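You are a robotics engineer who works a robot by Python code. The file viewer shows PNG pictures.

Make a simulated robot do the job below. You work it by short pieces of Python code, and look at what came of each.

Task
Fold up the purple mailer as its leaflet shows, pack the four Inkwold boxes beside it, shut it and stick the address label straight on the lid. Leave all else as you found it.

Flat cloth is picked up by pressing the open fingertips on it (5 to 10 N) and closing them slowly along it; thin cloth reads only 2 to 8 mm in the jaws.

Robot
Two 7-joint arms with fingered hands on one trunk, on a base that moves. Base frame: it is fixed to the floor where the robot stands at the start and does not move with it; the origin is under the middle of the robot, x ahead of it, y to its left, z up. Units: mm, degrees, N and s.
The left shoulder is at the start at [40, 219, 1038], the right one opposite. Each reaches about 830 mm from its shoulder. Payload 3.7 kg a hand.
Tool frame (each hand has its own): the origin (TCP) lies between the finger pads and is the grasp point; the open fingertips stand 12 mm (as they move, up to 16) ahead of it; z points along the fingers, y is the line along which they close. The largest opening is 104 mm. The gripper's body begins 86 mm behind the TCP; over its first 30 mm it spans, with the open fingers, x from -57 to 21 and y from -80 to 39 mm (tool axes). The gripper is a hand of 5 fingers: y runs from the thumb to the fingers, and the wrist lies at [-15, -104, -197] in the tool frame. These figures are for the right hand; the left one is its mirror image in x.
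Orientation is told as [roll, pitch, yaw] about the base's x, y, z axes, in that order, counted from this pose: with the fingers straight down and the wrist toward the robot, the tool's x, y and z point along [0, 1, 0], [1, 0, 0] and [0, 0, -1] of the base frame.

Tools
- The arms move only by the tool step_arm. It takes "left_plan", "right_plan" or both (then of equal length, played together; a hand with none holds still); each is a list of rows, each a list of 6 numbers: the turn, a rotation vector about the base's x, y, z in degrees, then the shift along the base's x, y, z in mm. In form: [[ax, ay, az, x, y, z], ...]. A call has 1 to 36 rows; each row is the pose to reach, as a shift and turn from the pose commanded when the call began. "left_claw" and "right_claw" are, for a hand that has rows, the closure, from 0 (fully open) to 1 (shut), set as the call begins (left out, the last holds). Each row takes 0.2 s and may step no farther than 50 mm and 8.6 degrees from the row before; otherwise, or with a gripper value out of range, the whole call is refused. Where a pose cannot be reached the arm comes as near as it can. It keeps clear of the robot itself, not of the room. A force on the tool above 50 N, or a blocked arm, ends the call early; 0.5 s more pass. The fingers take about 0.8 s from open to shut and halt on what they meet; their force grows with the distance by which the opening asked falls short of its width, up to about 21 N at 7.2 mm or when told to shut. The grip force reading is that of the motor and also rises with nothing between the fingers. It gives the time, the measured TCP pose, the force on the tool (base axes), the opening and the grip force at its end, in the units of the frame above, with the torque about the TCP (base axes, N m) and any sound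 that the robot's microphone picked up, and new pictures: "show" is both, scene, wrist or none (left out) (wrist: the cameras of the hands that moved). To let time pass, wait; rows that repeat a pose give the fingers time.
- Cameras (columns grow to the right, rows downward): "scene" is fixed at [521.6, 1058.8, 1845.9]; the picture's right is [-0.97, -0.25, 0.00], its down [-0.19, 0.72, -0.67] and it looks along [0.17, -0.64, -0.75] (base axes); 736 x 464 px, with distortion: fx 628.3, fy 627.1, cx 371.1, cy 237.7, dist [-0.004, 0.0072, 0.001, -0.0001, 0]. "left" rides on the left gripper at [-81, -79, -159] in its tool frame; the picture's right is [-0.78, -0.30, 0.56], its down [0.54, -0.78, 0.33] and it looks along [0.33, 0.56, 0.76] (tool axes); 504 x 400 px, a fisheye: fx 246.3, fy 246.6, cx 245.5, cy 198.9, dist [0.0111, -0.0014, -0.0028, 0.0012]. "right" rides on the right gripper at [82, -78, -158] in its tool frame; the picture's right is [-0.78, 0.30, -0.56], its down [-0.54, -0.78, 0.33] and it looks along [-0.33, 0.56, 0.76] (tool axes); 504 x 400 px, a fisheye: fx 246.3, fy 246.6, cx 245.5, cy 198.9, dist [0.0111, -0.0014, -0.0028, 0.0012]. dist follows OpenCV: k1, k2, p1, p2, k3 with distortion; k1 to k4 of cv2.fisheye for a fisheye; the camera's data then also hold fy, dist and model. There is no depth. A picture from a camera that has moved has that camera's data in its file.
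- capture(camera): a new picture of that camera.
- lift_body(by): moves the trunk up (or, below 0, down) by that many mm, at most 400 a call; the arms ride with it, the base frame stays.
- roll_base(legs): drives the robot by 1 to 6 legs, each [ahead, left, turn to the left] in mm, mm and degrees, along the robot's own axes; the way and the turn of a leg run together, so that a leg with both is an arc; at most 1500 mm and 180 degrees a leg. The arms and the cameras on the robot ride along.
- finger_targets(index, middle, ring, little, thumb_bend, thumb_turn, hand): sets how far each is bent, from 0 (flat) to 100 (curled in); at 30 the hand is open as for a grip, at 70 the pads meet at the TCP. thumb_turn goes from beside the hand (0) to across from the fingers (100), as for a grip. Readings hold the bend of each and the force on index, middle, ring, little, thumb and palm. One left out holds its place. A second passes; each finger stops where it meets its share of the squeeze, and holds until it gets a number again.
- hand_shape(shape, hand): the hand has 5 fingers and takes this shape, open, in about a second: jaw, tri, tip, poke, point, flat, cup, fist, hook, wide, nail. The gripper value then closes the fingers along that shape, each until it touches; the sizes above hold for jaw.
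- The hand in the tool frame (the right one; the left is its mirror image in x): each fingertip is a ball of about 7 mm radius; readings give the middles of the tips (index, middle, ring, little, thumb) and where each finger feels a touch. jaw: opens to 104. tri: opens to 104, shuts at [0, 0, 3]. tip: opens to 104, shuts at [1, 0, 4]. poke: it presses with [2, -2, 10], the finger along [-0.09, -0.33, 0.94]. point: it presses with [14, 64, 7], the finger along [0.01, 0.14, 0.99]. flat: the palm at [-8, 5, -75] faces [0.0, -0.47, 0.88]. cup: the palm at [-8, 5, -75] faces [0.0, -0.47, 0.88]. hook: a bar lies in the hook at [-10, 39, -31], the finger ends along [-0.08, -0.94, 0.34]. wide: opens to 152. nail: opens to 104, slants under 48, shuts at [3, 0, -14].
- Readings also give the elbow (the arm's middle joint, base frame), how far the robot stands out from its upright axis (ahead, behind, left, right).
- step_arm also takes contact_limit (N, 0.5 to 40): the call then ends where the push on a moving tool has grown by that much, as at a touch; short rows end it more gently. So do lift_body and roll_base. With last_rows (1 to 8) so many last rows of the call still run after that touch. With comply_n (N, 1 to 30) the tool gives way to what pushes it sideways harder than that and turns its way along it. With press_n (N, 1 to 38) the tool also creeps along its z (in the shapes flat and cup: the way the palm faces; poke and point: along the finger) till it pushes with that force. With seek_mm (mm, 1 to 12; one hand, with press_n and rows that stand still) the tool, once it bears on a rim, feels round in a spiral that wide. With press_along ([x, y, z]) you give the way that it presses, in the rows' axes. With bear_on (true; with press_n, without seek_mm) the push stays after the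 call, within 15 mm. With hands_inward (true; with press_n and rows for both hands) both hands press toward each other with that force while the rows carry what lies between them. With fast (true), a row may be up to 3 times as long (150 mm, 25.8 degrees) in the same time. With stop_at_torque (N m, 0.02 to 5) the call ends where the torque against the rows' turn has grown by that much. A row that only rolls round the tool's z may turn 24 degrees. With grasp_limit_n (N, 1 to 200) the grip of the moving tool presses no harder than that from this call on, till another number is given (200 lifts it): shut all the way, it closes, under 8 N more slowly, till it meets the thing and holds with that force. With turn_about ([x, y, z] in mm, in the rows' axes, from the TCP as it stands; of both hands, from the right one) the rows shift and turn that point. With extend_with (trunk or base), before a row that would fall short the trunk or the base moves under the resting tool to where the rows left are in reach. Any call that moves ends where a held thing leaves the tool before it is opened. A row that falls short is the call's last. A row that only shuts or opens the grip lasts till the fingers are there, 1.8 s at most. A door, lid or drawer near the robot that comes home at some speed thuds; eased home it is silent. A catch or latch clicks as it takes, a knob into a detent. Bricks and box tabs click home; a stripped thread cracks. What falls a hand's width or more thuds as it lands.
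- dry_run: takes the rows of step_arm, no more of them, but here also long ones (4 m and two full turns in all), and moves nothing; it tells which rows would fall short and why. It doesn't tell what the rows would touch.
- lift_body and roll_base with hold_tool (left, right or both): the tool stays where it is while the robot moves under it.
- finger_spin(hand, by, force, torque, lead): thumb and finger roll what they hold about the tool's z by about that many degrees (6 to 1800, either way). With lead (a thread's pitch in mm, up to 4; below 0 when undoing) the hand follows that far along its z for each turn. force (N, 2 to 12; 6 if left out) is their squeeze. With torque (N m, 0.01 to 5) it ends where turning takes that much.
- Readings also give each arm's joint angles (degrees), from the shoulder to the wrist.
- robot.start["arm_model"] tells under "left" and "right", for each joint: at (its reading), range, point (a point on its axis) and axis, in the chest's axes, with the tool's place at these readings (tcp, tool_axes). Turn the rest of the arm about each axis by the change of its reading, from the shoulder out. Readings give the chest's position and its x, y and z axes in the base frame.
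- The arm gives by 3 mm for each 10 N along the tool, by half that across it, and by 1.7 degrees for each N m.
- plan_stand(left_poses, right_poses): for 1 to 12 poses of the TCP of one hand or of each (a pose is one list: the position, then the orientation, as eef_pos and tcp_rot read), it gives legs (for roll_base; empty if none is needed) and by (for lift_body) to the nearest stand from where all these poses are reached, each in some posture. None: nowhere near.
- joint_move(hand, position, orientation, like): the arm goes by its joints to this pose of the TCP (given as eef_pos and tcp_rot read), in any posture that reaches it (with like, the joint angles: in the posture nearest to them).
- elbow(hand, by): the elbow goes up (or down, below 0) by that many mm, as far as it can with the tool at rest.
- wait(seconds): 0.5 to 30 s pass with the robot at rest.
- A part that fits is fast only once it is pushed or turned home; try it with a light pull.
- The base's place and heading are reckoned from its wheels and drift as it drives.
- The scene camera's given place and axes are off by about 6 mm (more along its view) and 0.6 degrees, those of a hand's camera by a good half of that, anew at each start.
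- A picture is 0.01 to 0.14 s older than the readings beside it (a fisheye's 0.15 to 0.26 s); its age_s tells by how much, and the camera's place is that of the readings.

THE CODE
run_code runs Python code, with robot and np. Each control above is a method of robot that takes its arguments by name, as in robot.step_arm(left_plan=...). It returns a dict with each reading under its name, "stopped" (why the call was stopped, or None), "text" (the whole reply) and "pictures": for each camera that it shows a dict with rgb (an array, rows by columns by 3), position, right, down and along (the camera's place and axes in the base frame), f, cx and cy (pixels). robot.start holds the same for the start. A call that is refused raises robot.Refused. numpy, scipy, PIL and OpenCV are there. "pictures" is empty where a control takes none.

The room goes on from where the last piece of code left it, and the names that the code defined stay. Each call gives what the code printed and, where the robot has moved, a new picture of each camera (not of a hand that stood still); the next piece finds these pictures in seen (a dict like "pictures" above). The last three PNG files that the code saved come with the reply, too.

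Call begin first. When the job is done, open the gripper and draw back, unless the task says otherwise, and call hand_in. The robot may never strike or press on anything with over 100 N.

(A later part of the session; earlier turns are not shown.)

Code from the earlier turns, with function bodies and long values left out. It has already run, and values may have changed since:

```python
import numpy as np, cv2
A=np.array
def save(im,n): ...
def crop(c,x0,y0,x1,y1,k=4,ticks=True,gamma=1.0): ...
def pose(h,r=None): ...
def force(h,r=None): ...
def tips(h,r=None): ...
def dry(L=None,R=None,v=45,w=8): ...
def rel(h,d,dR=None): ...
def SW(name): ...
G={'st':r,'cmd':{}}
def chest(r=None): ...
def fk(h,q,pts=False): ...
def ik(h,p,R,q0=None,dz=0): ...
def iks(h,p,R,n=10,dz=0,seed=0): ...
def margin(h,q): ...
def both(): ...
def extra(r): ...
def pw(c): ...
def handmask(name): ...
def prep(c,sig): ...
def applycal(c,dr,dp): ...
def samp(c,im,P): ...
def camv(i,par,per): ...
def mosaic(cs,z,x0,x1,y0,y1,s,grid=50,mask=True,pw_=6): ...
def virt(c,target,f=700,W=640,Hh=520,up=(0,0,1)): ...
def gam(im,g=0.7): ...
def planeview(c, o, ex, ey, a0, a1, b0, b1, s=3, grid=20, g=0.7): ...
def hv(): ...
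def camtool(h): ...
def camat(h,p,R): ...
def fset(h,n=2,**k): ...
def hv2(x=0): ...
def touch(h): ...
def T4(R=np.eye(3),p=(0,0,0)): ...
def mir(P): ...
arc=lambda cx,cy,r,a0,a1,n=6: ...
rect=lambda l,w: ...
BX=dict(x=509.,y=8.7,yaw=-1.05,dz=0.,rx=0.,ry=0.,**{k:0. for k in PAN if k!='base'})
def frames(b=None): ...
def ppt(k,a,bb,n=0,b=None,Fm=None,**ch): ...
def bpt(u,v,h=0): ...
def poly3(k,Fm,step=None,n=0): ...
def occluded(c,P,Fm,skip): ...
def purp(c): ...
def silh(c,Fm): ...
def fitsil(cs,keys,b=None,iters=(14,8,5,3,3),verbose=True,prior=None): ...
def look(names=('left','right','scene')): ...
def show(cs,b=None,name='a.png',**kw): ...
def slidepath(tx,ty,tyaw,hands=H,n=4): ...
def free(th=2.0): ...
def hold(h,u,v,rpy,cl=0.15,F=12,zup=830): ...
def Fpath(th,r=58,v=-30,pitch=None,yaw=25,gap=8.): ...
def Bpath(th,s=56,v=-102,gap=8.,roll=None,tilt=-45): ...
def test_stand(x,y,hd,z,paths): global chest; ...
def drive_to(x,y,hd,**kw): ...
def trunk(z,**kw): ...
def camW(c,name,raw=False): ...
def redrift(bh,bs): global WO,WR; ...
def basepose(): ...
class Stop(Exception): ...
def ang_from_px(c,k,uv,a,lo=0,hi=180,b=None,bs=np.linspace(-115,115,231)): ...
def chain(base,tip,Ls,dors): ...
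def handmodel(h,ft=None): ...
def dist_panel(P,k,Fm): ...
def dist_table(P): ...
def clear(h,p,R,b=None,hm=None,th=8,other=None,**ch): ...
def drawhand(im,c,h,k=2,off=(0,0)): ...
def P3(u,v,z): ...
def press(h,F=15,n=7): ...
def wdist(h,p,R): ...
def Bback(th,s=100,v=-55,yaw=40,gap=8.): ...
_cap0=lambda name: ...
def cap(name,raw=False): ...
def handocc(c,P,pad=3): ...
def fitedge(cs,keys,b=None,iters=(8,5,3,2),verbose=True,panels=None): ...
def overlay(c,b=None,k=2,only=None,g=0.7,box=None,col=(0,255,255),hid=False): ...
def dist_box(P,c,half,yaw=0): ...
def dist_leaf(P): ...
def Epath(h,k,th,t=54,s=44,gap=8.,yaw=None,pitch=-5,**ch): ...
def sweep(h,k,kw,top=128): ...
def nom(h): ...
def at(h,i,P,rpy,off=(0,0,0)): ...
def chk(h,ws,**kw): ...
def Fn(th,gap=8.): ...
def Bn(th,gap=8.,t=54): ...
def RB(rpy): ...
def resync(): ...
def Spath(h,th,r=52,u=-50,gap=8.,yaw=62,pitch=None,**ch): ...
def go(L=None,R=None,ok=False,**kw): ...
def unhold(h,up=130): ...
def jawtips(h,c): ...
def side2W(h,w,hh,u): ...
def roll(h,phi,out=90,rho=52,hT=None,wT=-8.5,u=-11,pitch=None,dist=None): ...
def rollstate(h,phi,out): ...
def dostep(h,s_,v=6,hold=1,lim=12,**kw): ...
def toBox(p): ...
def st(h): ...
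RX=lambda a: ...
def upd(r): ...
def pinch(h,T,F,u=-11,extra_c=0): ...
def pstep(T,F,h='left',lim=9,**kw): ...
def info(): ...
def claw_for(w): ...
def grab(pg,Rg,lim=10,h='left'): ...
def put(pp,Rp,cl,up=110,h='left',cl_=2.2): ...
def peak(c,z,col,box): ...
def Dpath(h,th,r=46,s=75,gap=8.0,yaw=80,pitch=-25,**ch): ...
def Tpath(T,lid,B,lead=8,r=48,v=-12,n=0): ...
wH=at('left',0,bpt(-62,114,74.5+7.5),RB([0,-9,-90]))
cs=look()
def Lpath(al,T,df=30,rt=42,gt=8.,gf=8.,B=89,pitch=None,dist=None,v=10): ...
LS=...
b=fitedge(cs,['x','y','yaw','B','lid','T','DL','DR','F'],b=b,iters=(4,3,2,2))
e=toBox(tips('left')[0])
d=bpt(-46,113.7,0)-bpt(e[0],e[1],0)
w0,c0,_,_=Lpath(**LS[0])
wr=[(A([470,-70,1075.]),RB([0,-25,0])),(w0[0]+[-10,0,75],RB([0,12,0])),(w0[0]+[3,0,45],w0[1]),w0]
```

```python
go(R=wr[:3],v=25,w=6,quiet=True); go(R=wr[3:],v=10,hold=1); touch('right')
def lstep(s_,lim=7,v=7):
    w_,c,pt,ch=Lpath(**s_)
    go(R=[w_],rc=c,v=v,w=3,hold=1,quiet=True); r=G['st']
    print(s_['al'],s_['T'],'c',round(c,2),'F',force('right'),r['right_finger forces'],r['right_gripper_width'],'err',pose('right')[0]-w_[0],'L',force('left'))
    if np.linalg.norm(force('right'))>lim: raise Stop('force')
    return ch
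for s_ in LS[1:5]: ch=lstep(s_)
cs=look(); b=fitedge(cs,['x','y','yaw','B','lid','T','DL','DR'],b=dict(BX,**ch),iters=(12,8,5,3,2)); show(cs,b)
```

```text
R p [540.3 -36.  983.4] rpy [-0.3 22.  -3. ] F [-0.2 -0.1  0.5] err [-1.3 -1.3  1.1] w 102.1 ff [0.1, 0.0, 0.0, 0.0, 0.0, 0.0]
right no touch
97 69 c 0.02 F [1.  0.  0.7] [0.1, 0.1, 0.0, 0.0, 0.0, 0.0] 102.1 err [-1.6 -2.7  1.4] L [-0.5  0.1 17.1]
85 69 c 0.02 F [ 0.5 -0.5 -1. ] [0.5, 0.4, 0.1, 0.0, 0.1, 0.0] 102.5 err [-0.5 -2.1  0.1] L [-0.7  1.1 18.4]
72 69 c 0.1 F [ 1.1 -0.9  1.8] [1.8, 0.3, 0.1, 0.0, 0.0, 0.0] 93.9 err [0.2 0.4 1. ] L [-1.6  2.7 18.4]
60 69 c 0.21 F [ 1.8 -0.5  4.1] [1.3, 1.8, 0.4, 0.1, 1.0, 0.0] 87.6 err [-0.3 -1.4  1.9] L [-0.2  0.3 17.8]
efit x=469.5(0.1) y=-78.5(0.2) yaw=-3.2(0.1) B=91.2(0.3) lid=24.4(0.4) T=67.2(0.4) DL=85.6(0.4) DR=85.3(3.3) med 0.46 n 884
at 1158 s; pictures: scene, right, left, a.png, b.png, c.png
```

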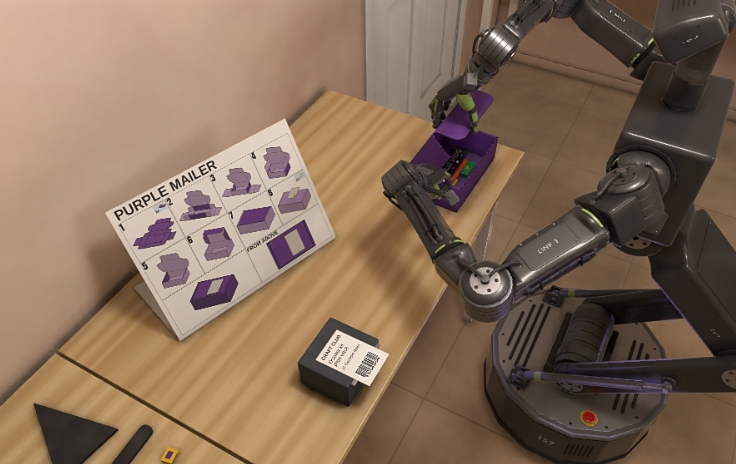

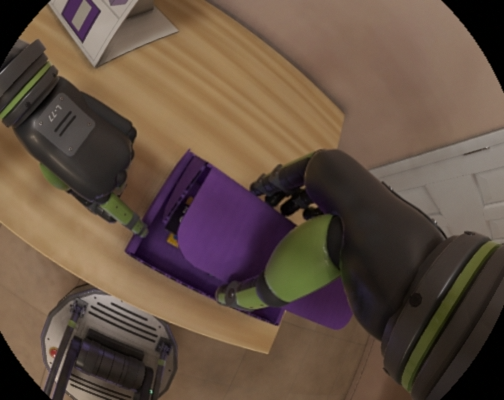

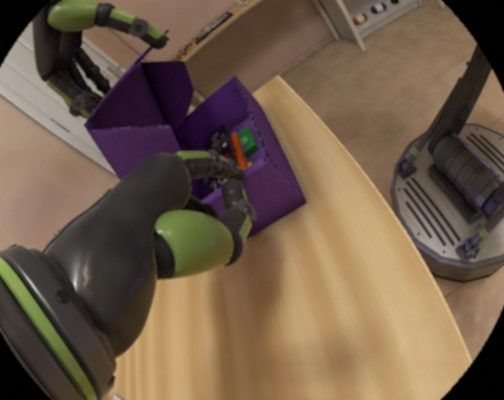

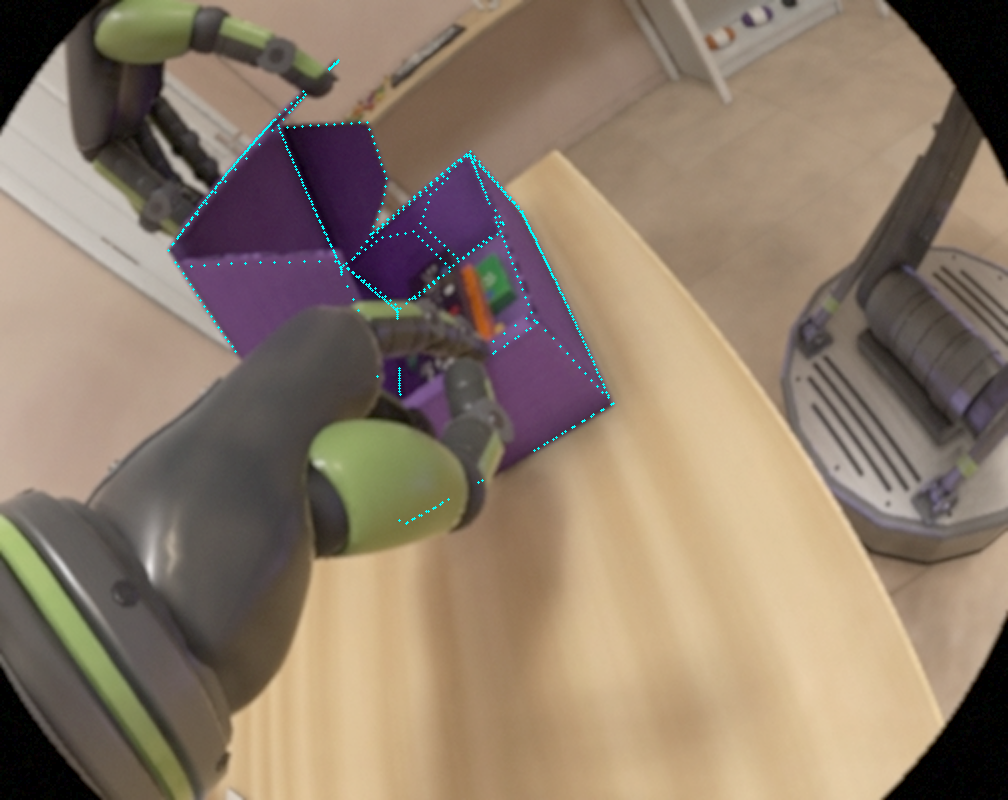

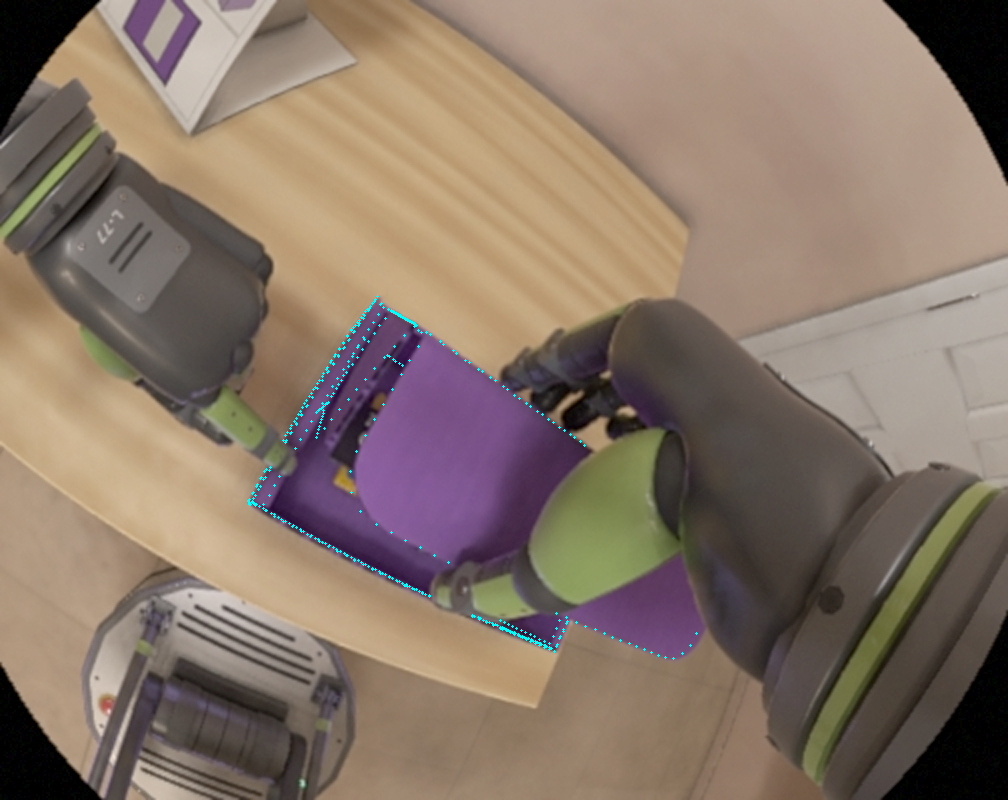

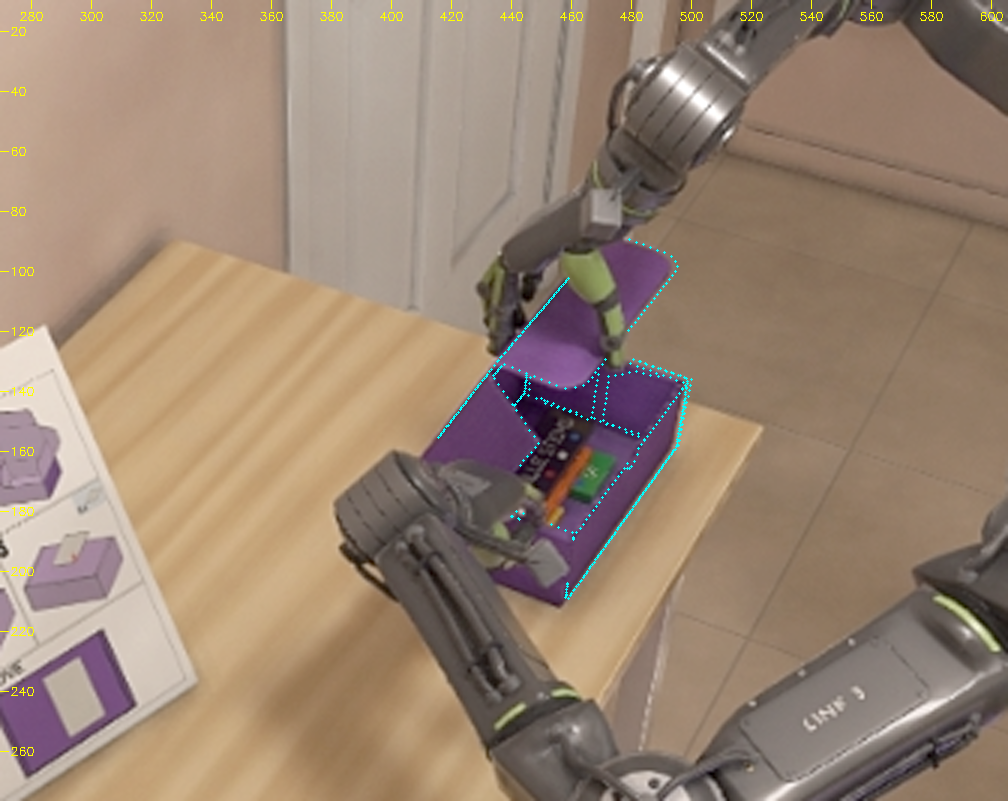

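```python
BX.update(x=470.0,y=-77.6,yaw=-3.1)
lstep(dict(al=60,T=69,df=26,pitch=14,dist=112,v=45),v=5)
lstep(dict(al=60,T=69,df=26,pitch=30,dist=112,v=45),v=7); touch('right')
cs=look(); b=fitedge(cs,['x','y','yaw','B','lid','T','DL','DR'],b=b,iters=(8,5,3,2))
v=virt(cs[0],bpt(45,-105,90),f=1300,W=800,Hh=600); save(crop(v,0,0,800,600,k=1,ticks=False,gamma=0.55),'a.png')
v=virt(cs[1],bpt(30,105,85),f=1100,W=800,Hh=600); save(crop(v,0,0,800,600,k=1,ticks=False,gamma=0.55),'b.png')
save(overlay(cs[0],b,k=2),'c.png')
```

```text
60 69 c 0.06 F [ 3.2  0.7 -0.1] [2.0, 0.1, 0.0, 0.0, 0.1, 0.0] 95.7 err [ 0.7 -1.8  1.3] L [ 0.1  1.9 18.7]
60 69 c 0.06 F [ 1.6 -0.  -0.5] [1.5, 0.0, 0.1, 0.1, 0.0, 0.0] 95.7 err [-0.9 -1.4  1.4] L [-1.  -0.1 17.1]
  right index tool [5.6, 50.3, 8.6] W [488.  -29.4 940.7]
efit x=470.8(0.1) y=-76.3(0.1) yaw=-2.7(0.1) B=92.2(0.2) lid=26.0(0.3) T=63.9(0.3) DL=89.6(0.3) DR=88.0(2.7) med 0.44 n 879
at 1161 s; pictures: scene, right, a.png, b.png, c.png
```

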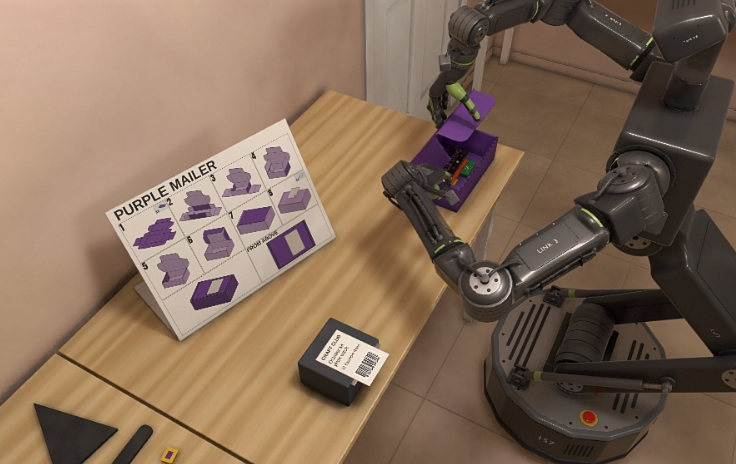

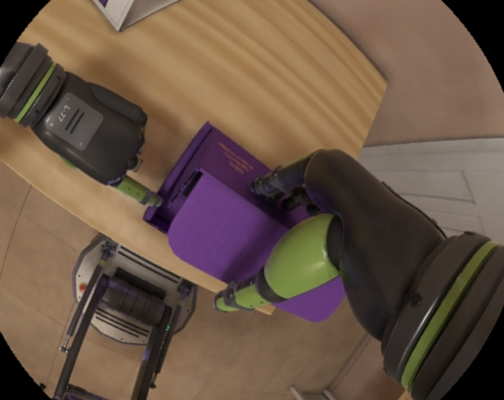

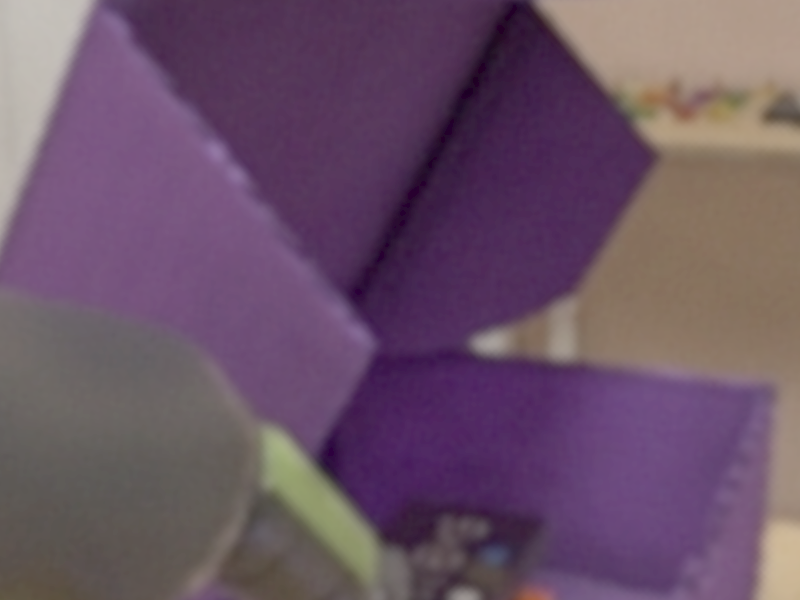

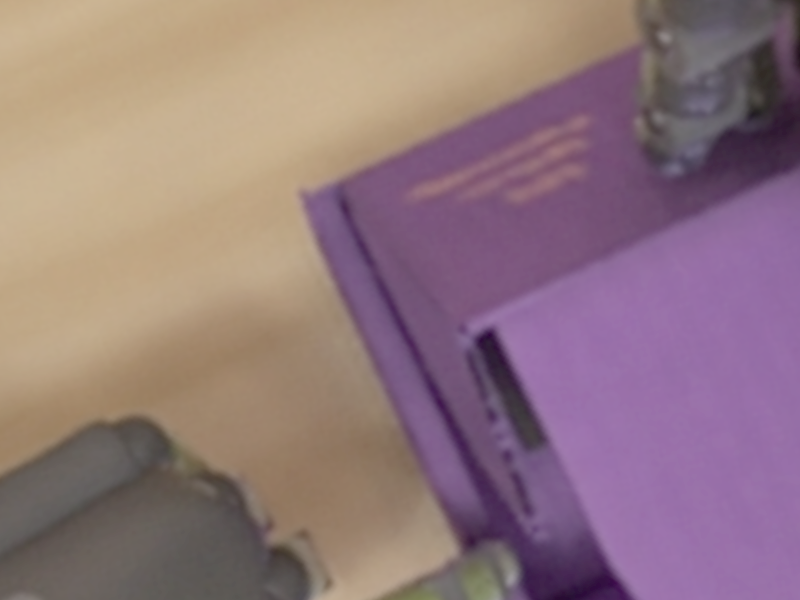

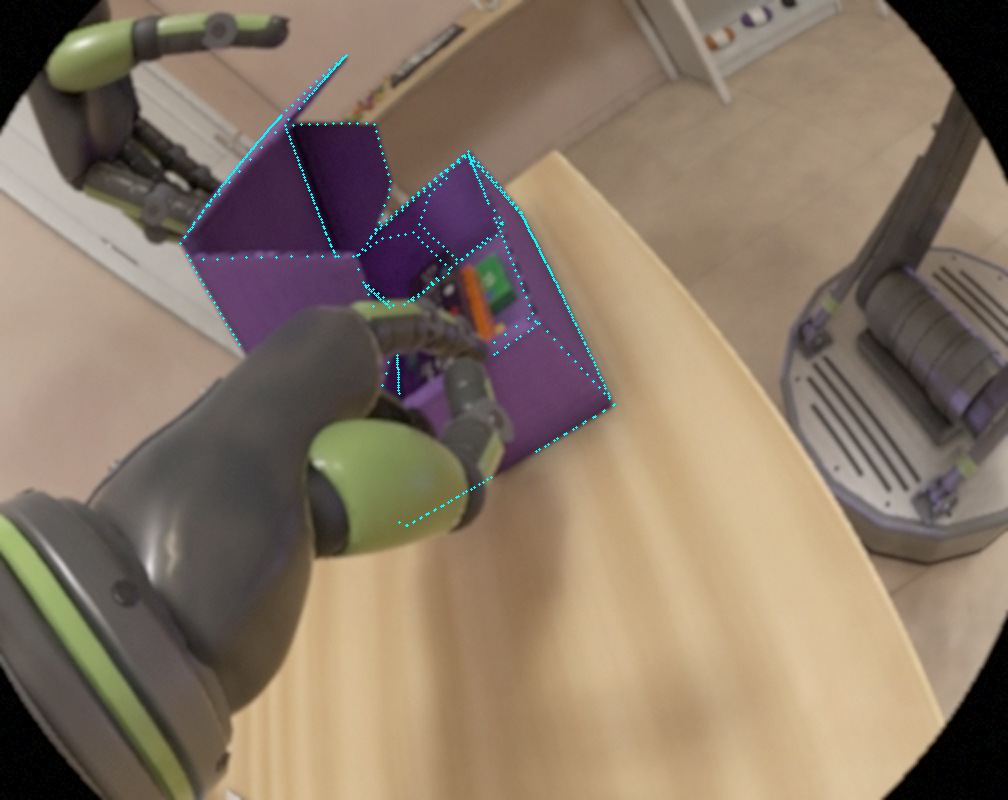

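```python
BX.update(x=470.6,y=-76.8,yaw=-2.8,DL=89,DR=87)
for s_ in [dict(al=55,T=64,df=28,B=92,gt=30,rt=48),dict(al=49,T=64,df=30,B=92,gt=20,rt=45),dict(al=47,T=68,df=30,B=91,rt=44)]:
    s_['v']=45; ch=lstep(s_)
touch('right')
cs=look(); b=fitedge(cs,['x','y','yaw','B','lid','T','DL','DR'],b=dict(BX,**ch),iters=(10,8,5,3,2)); show(cs,b)
```

```text
55 64 c 0.32 F [ 2.6 -1.2 -0.4] [0.8, 1.4, 0.0, 0.0, 0.0, 0.0] 62.5 err [ 0.5 -0.6  0.9] L [-1.4  2.5 18.4]
49 64 c 0.38 F [1.1 0.5 2. ] [0.0, 2.0, 0.1, 0.1, 0.1, 0.1] 62.5 err [-0.3  0.2  2. ] L [-0.3  1.8 18. ]
47 68 c 0.46 F [ 0.6 -0.5  2. ] [0.4, 0.4, 0.0, 0.0, 0.8, 0.0] 56.2 err [-0.8 -1.3  0.3] L [ 0.1  1.3 17.3]
  right index tool [5.7, 30.8, 8.6] W [468.3 -27.3 919.2]
  right middle tool [-13.0, 32.9, 10.2] W [469.3 -46.  917.4]
  right thumb tool [-0.2, -33.1, 9.4] W [404.5 -30.1 925.8]
efit x=471.5(0.1) y=-76.2(0.1) yaw=-3.0(0.1) B=92.2(0.2) lid=40.1(0.3) T=67.5(0.4) DL=87.0(0.4) DR=84.7(2.2) med 0.46 n 768
at 1166 s; pictures: scene, right, a.png, b.png, c.png
```

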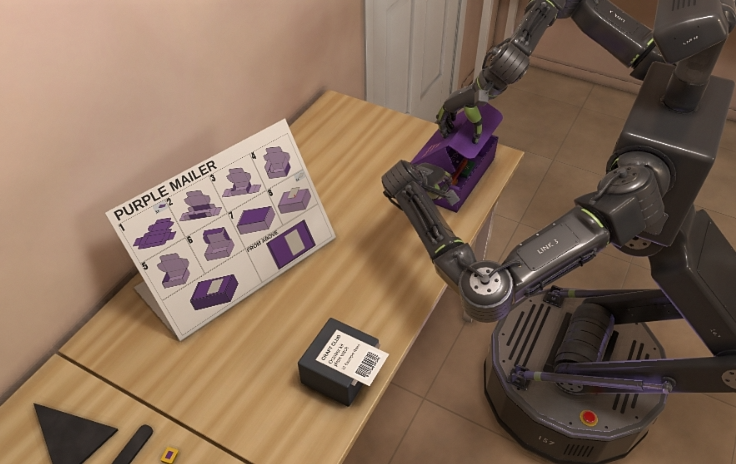

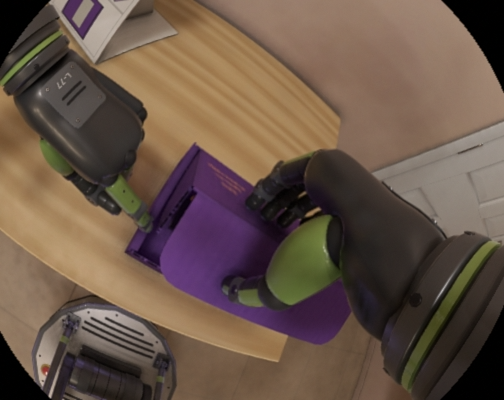

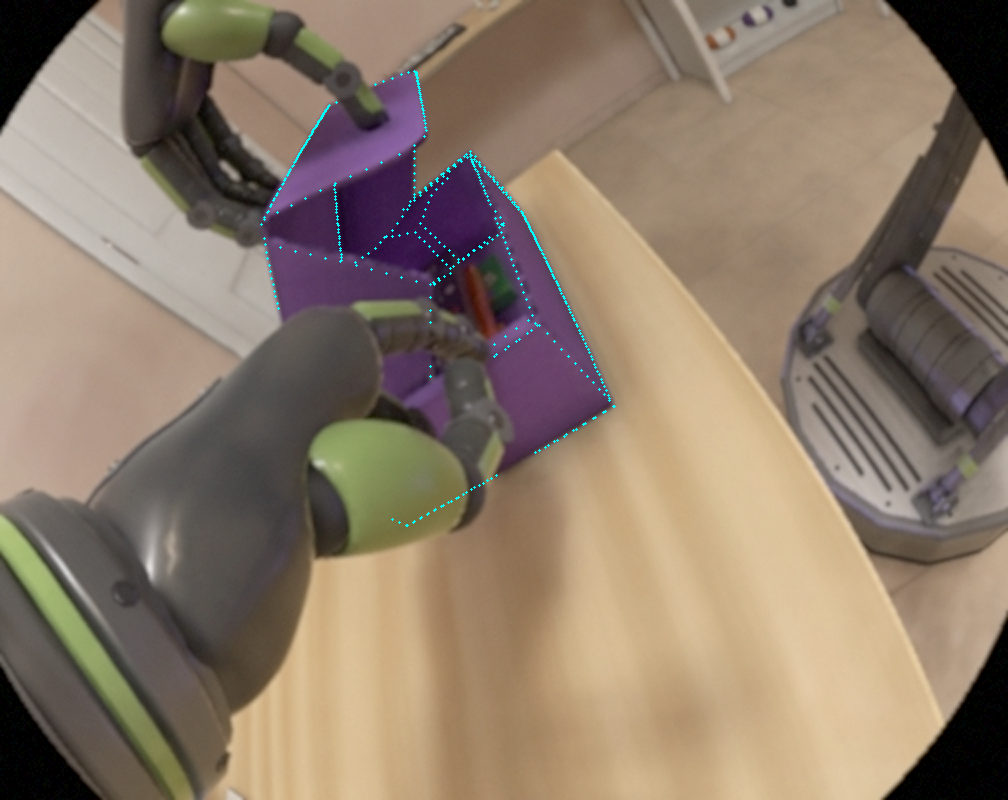

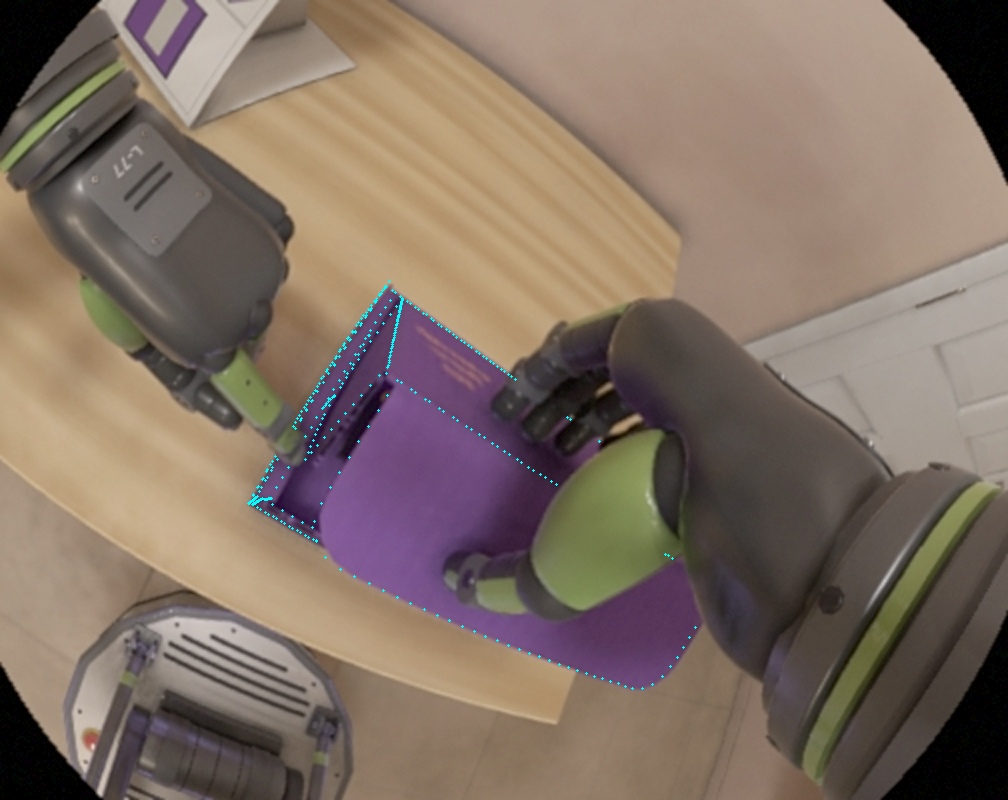

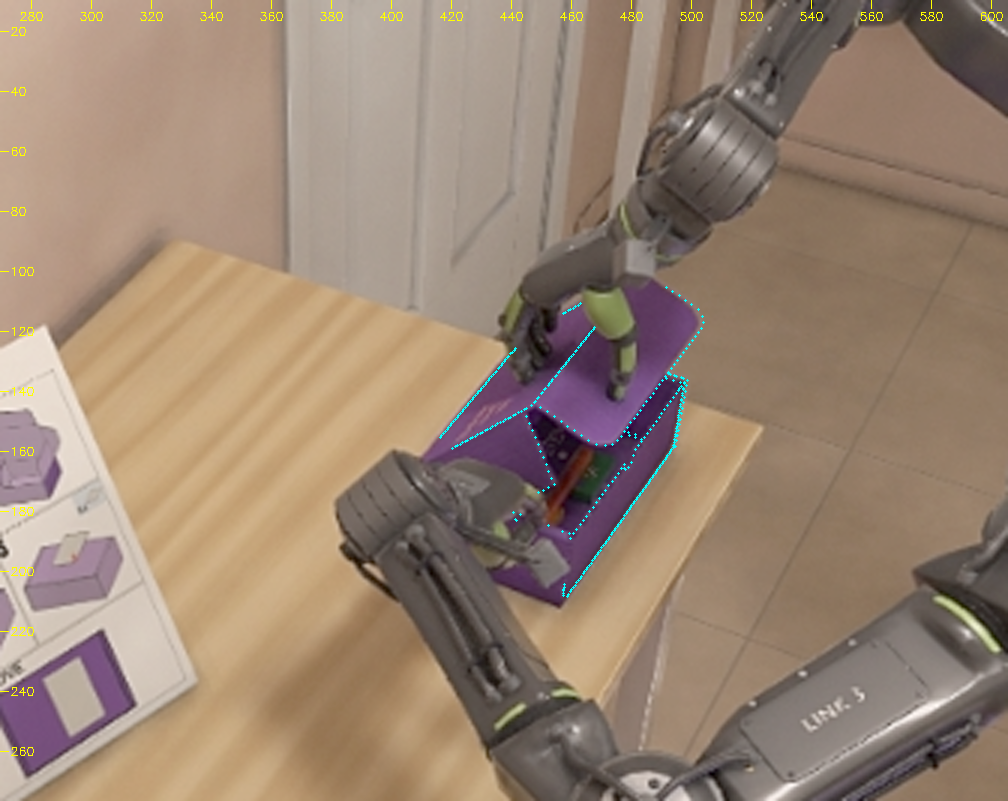

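```python
BX.update(x=471.0,y=-76.5,yaw=-2.9)
for s_ in [dict(al=43,T=80,B=91),dict(al=39,T=92,B=90),dict(al=35.5,T=101,B=89),dict(al=33,T=107,B=88)]:
    s_.update(v=45,rt=44); ch=lstep(s_,v=6)
touch('right')
cs=look(); b=fitedge(cs,['x','y','yaw','B','lid','T'],b=dict(BX,**ch),iters=(10,8,5,3,2)); show(cs,b)
print('tip',toBox(ppt('T',68,0,-1,b=b)))
```

```text
43 80 c 0.49 F [-0.1  1.   2.1] [0.3, 0.1, 0.2, 0.0, 1.5, 0.1] 47.8 err [-0.  -1.5 -0.2] L [ 1.2  1.5 16.7]
39 92 c 0.53 F [-1.4  0.5  1.3] [0.0, 0.0, 0.0, 0.0, 3.1, 0.1] 50.3 err [-0.9 -1.3  1.5] L [ 1.1  1.9 18.8]
35.5 101 c 0.56 F [-3.1 -0.4  1.8] [0.0, 0.0, 0.0, 0.0, 3.3, 0.0] 48.0 err [-2.2 -0.3  0.4] L [ 0.5  0.  17.1]
33 107 c 0.58 F [-4.7 -0.7  1.7] [0.0, 0.1, 0.0, 0.0, 4.0, 0.1] 45.0 err [-1.8  0.5  1.4] L [ 1.4  1.  18.2]
  right thumb tool [0.2, -26.9, 7.3] W [411.6 -27.8 872.1]
efit x=470.1(0.1) y=-76.9(0.1) yaw=-3.2(0.1) B=90.9(0.3) lid=58.7(0.3) T=106.4(0.4) med 0.43 n 688
tip [-69.3  -0.1  79.8]
at 1172 s; pictures: scene, right, left, a.png, b.png, c.png
```

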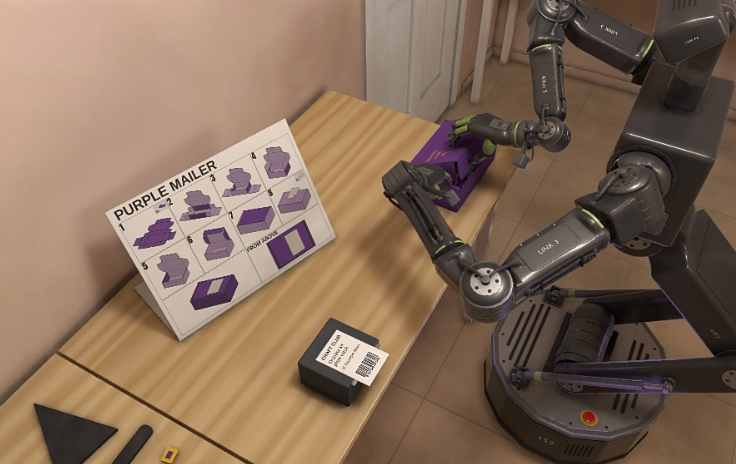

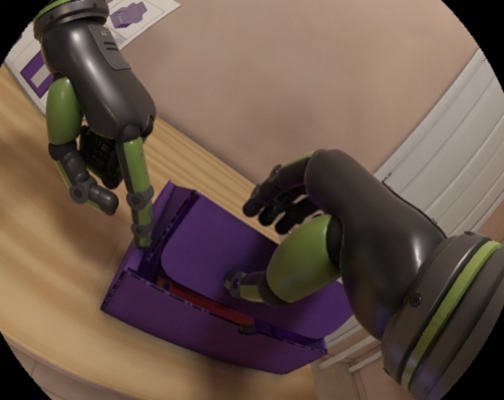

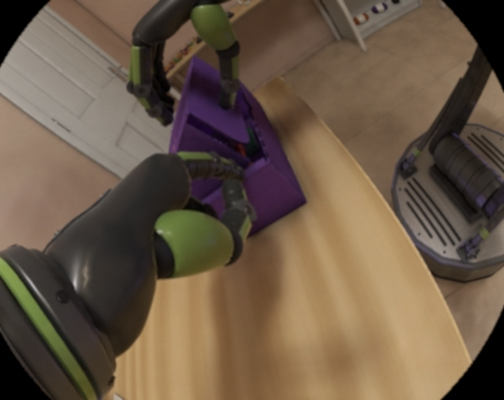

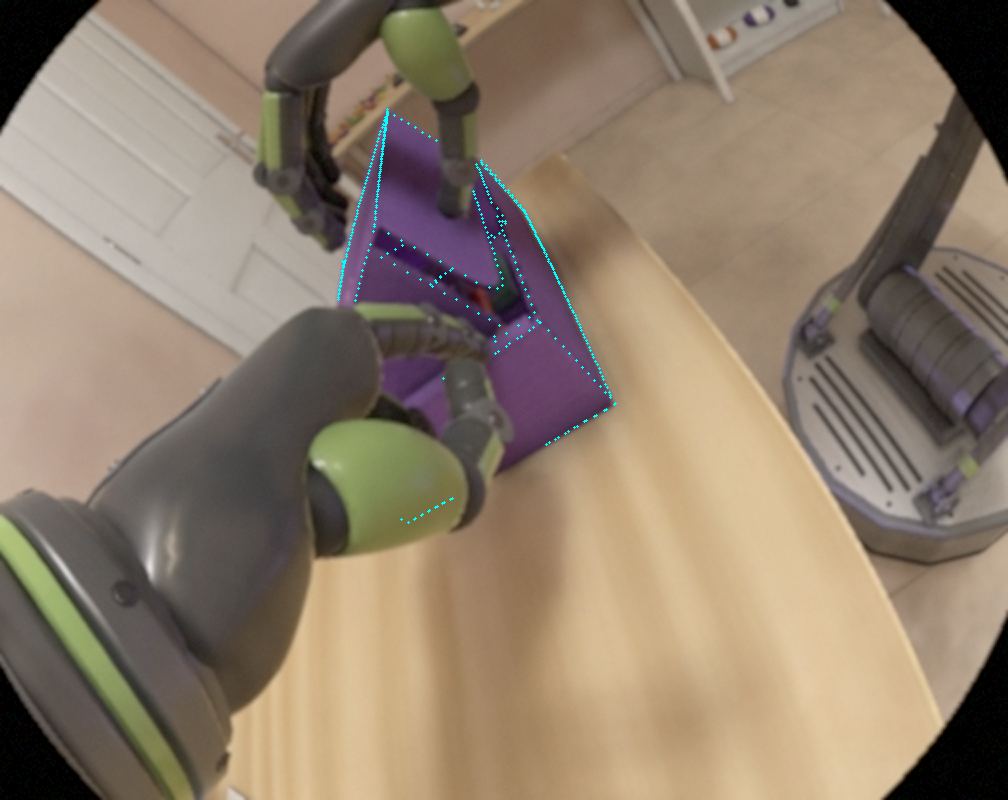

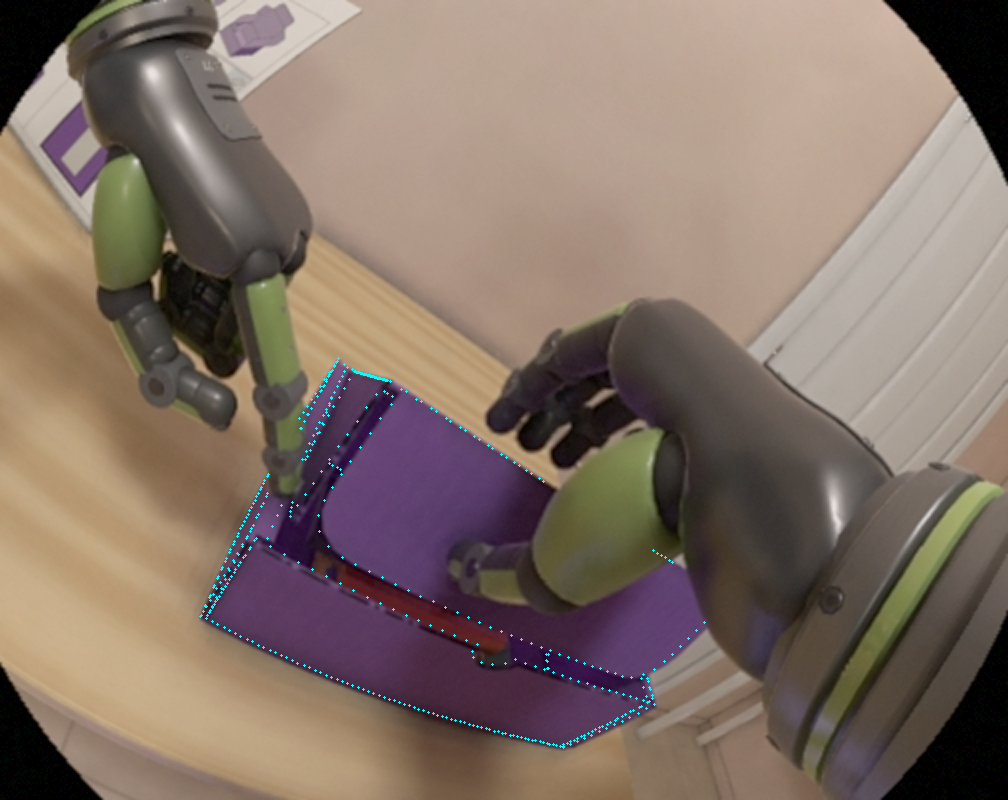

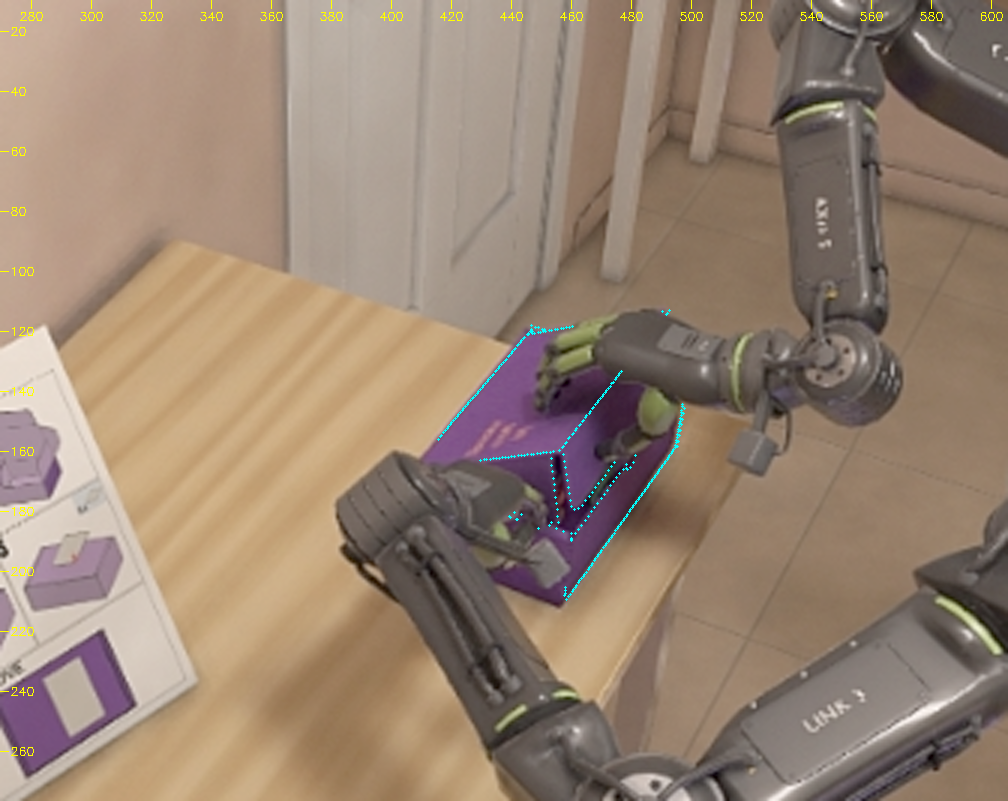

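```python
for s_ in [dict(al=30.5,T=108.5,B=88),dict(al=27.5,T=108.5,B=88),dict(al=24.5,T=107.5,B=88)]:
    s_.update(v=45,rt=44); ch=lstep(s_,v=4,lim=8)
touch('right')
cs=look(); b=fitedge(cs,['x','y','yaw','B','lid','T'],b=dict(BX,B=90,lid=67,T=107),iters=(8,5,3,2)); show(cs,b)
print('tip',toBox(ppt('T',68,0,-1,b=b)),[toBox(t).round(1).tolist() for t in tips('right')])
```

```text
30.5 108.5 c 0.59 F [-2.2  0.2  1.8] [0.0, 0.1, 0.0, 0.0, 3.1, 0.0] 43.5 err [-2.7  0.   0.4] L [ 0.9  0.8 17.1]
27.5 108.5 c 0.59 F [-4.2 -0.4  1.7] [0.0, 0.0, 0.0, 0.1, 3.4, 0.0] 43.7 err [-2.7  0.   1. ] L [ 0.8  0.6 17.7]
24.5 107.5 c 0.58 F [-3.9 -0.5  1.5] [0.1, 0.0, 0.0, 0.1, 3.2, 0.1] 41.9 err [-1.3 -2.   0.3] L [ 0.4  0.4 17.2]
  right thumb tool [-0.8, -23.3, 7.2] W [411.  -31.3 852.5]
efit x=470.5(0.1) y=-76.5(0.1) yaw=-3.3(0.1) B=90.0(0.3) lid=66.9(0.4) T=104.4(0.4) med 0.43 n 587
tip [-70.    0.5  62.1] [[-24.7, 48.9, 126.6], [-25.2, 31.8, 127.3], [-26.8, 16.8, 130.0], [-32.8, 1.5, 140.6], [-69.0, 43.3, 90.1]]
at 1175 s; pictures: scene, right, left, a.png, b.png, c.png
```

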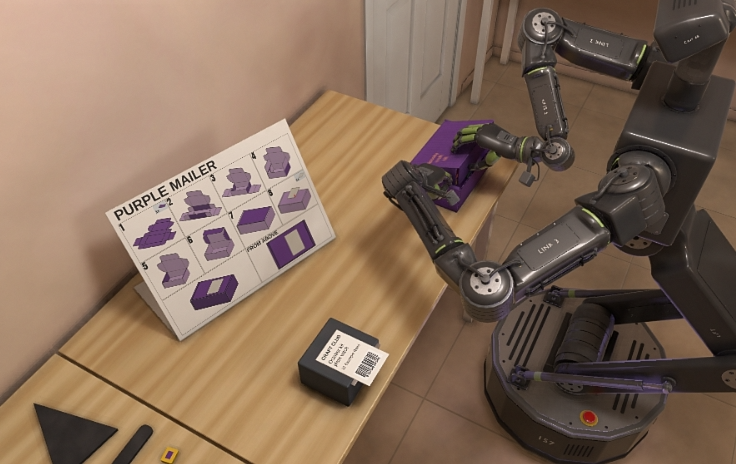

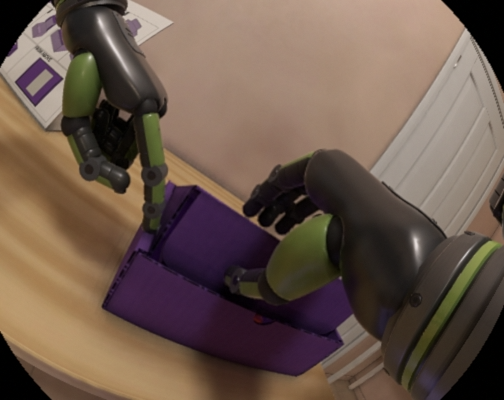

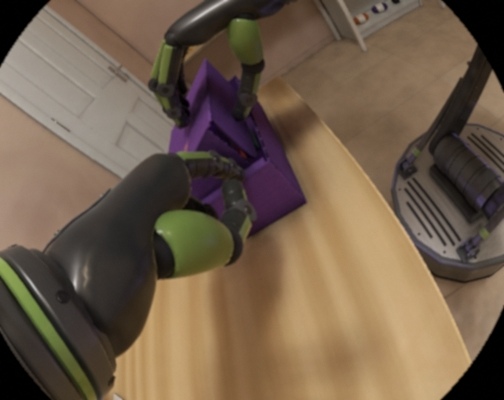

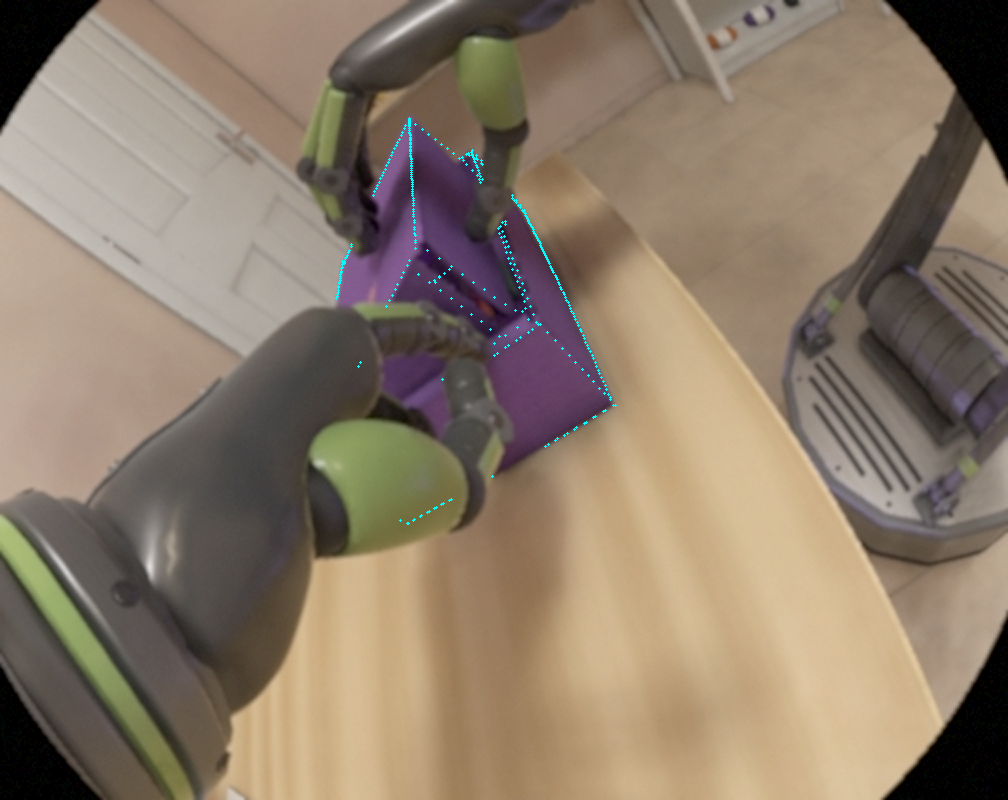

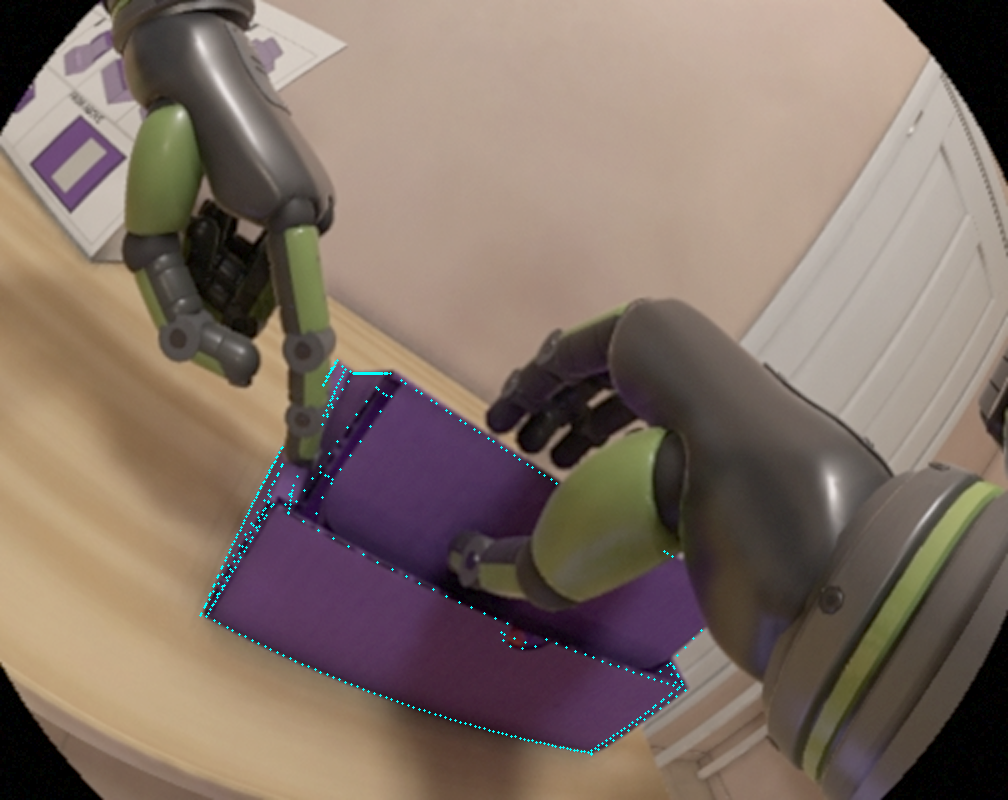

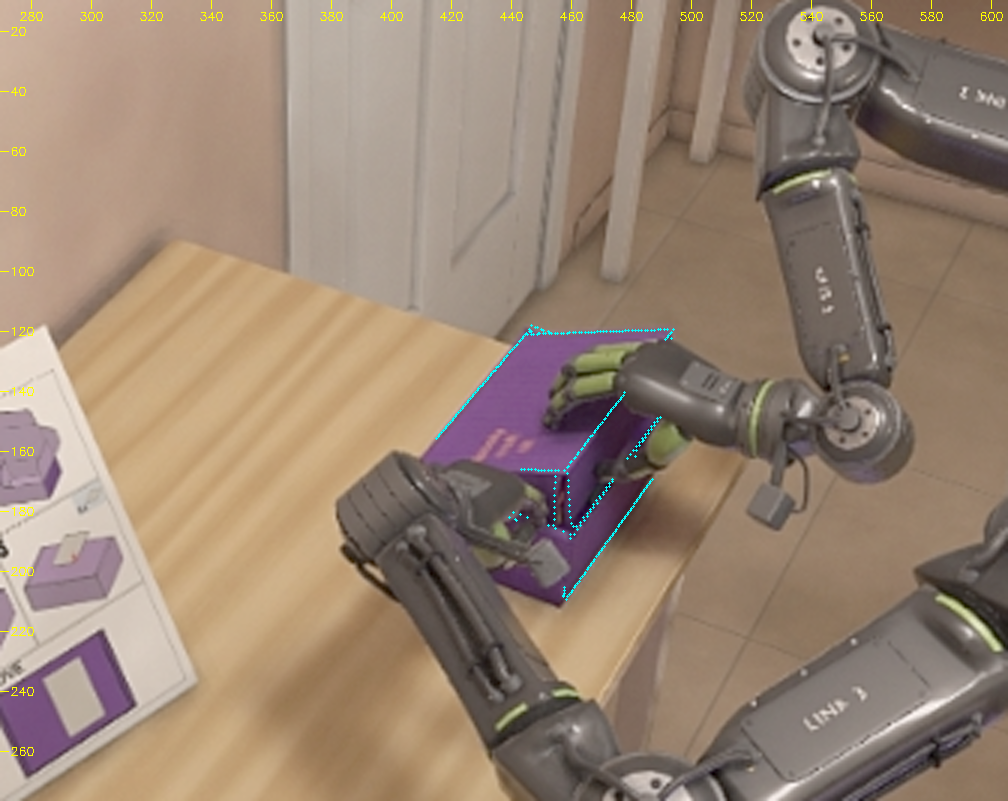

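```python
d0=57.
for s_ in [dict(al=22.5,pitch=-30),dict(al=21,pitch=-16),dict(al=15,pitch=-8),dict(al=8,pitch=-2)]:
    s_.update(v=45,T=100,B=90,dist=d0,df=30); ch=lstep(s_,v=5,lim=8)
touch('right')
cs=look(); b=fitedge(cs,['x','y','yaw','B','lid','F'],b=dict(BX,B=90,lid=81,T=93),iters=(8,5,3,2)); show(cs,b)
```

```text
22.5 100 c 0.59 F [1.4 0.3 2.4] [0.8, 1.6, 0.0, 0.0, 0.0, 0.0] 42.2 err [-0.1 -0.7  0.2] L [ 0.2  0.9 18.5]
21 100 c 0.59 F [1.2 0.9 1.8] [0.3, 1.9, 0.0, 0.0, 0.1, 0.0] 41.1 err [-0.8 -1.4  0.5] L [-0.4 -0.4 17.2]
15 100 c 0.59 F [ 0.8 -0.6  1.9] [0.1, 1.8, 0.0, 0.0, 0.0, 0.0] 42.2 err [ 0.4 -0.8  0.9] L [-0.7  1.  18.1]
8 100 c 0.59 F [0.3 0.4 1.8] [0.1, 1.7, 0.0, 0.1, 0.1, 0.0] 42.1 err [ 0.9 -1.1 -0.3] L [ 0.2  1.  17.2]
  right middle tool [-8.2, 26.1, 11.6] W [434.1 -39.  849.7]
efit x=470.3(0.2) y=-73.7(0.1) yaw=-3.2(0.1) B=93.2(0.2) lid=78.1(0.3) F=89.2(0.2) med 0.49 n 623
at 1181 s; pictures: scene, right, a.png, b.png, c.png
```

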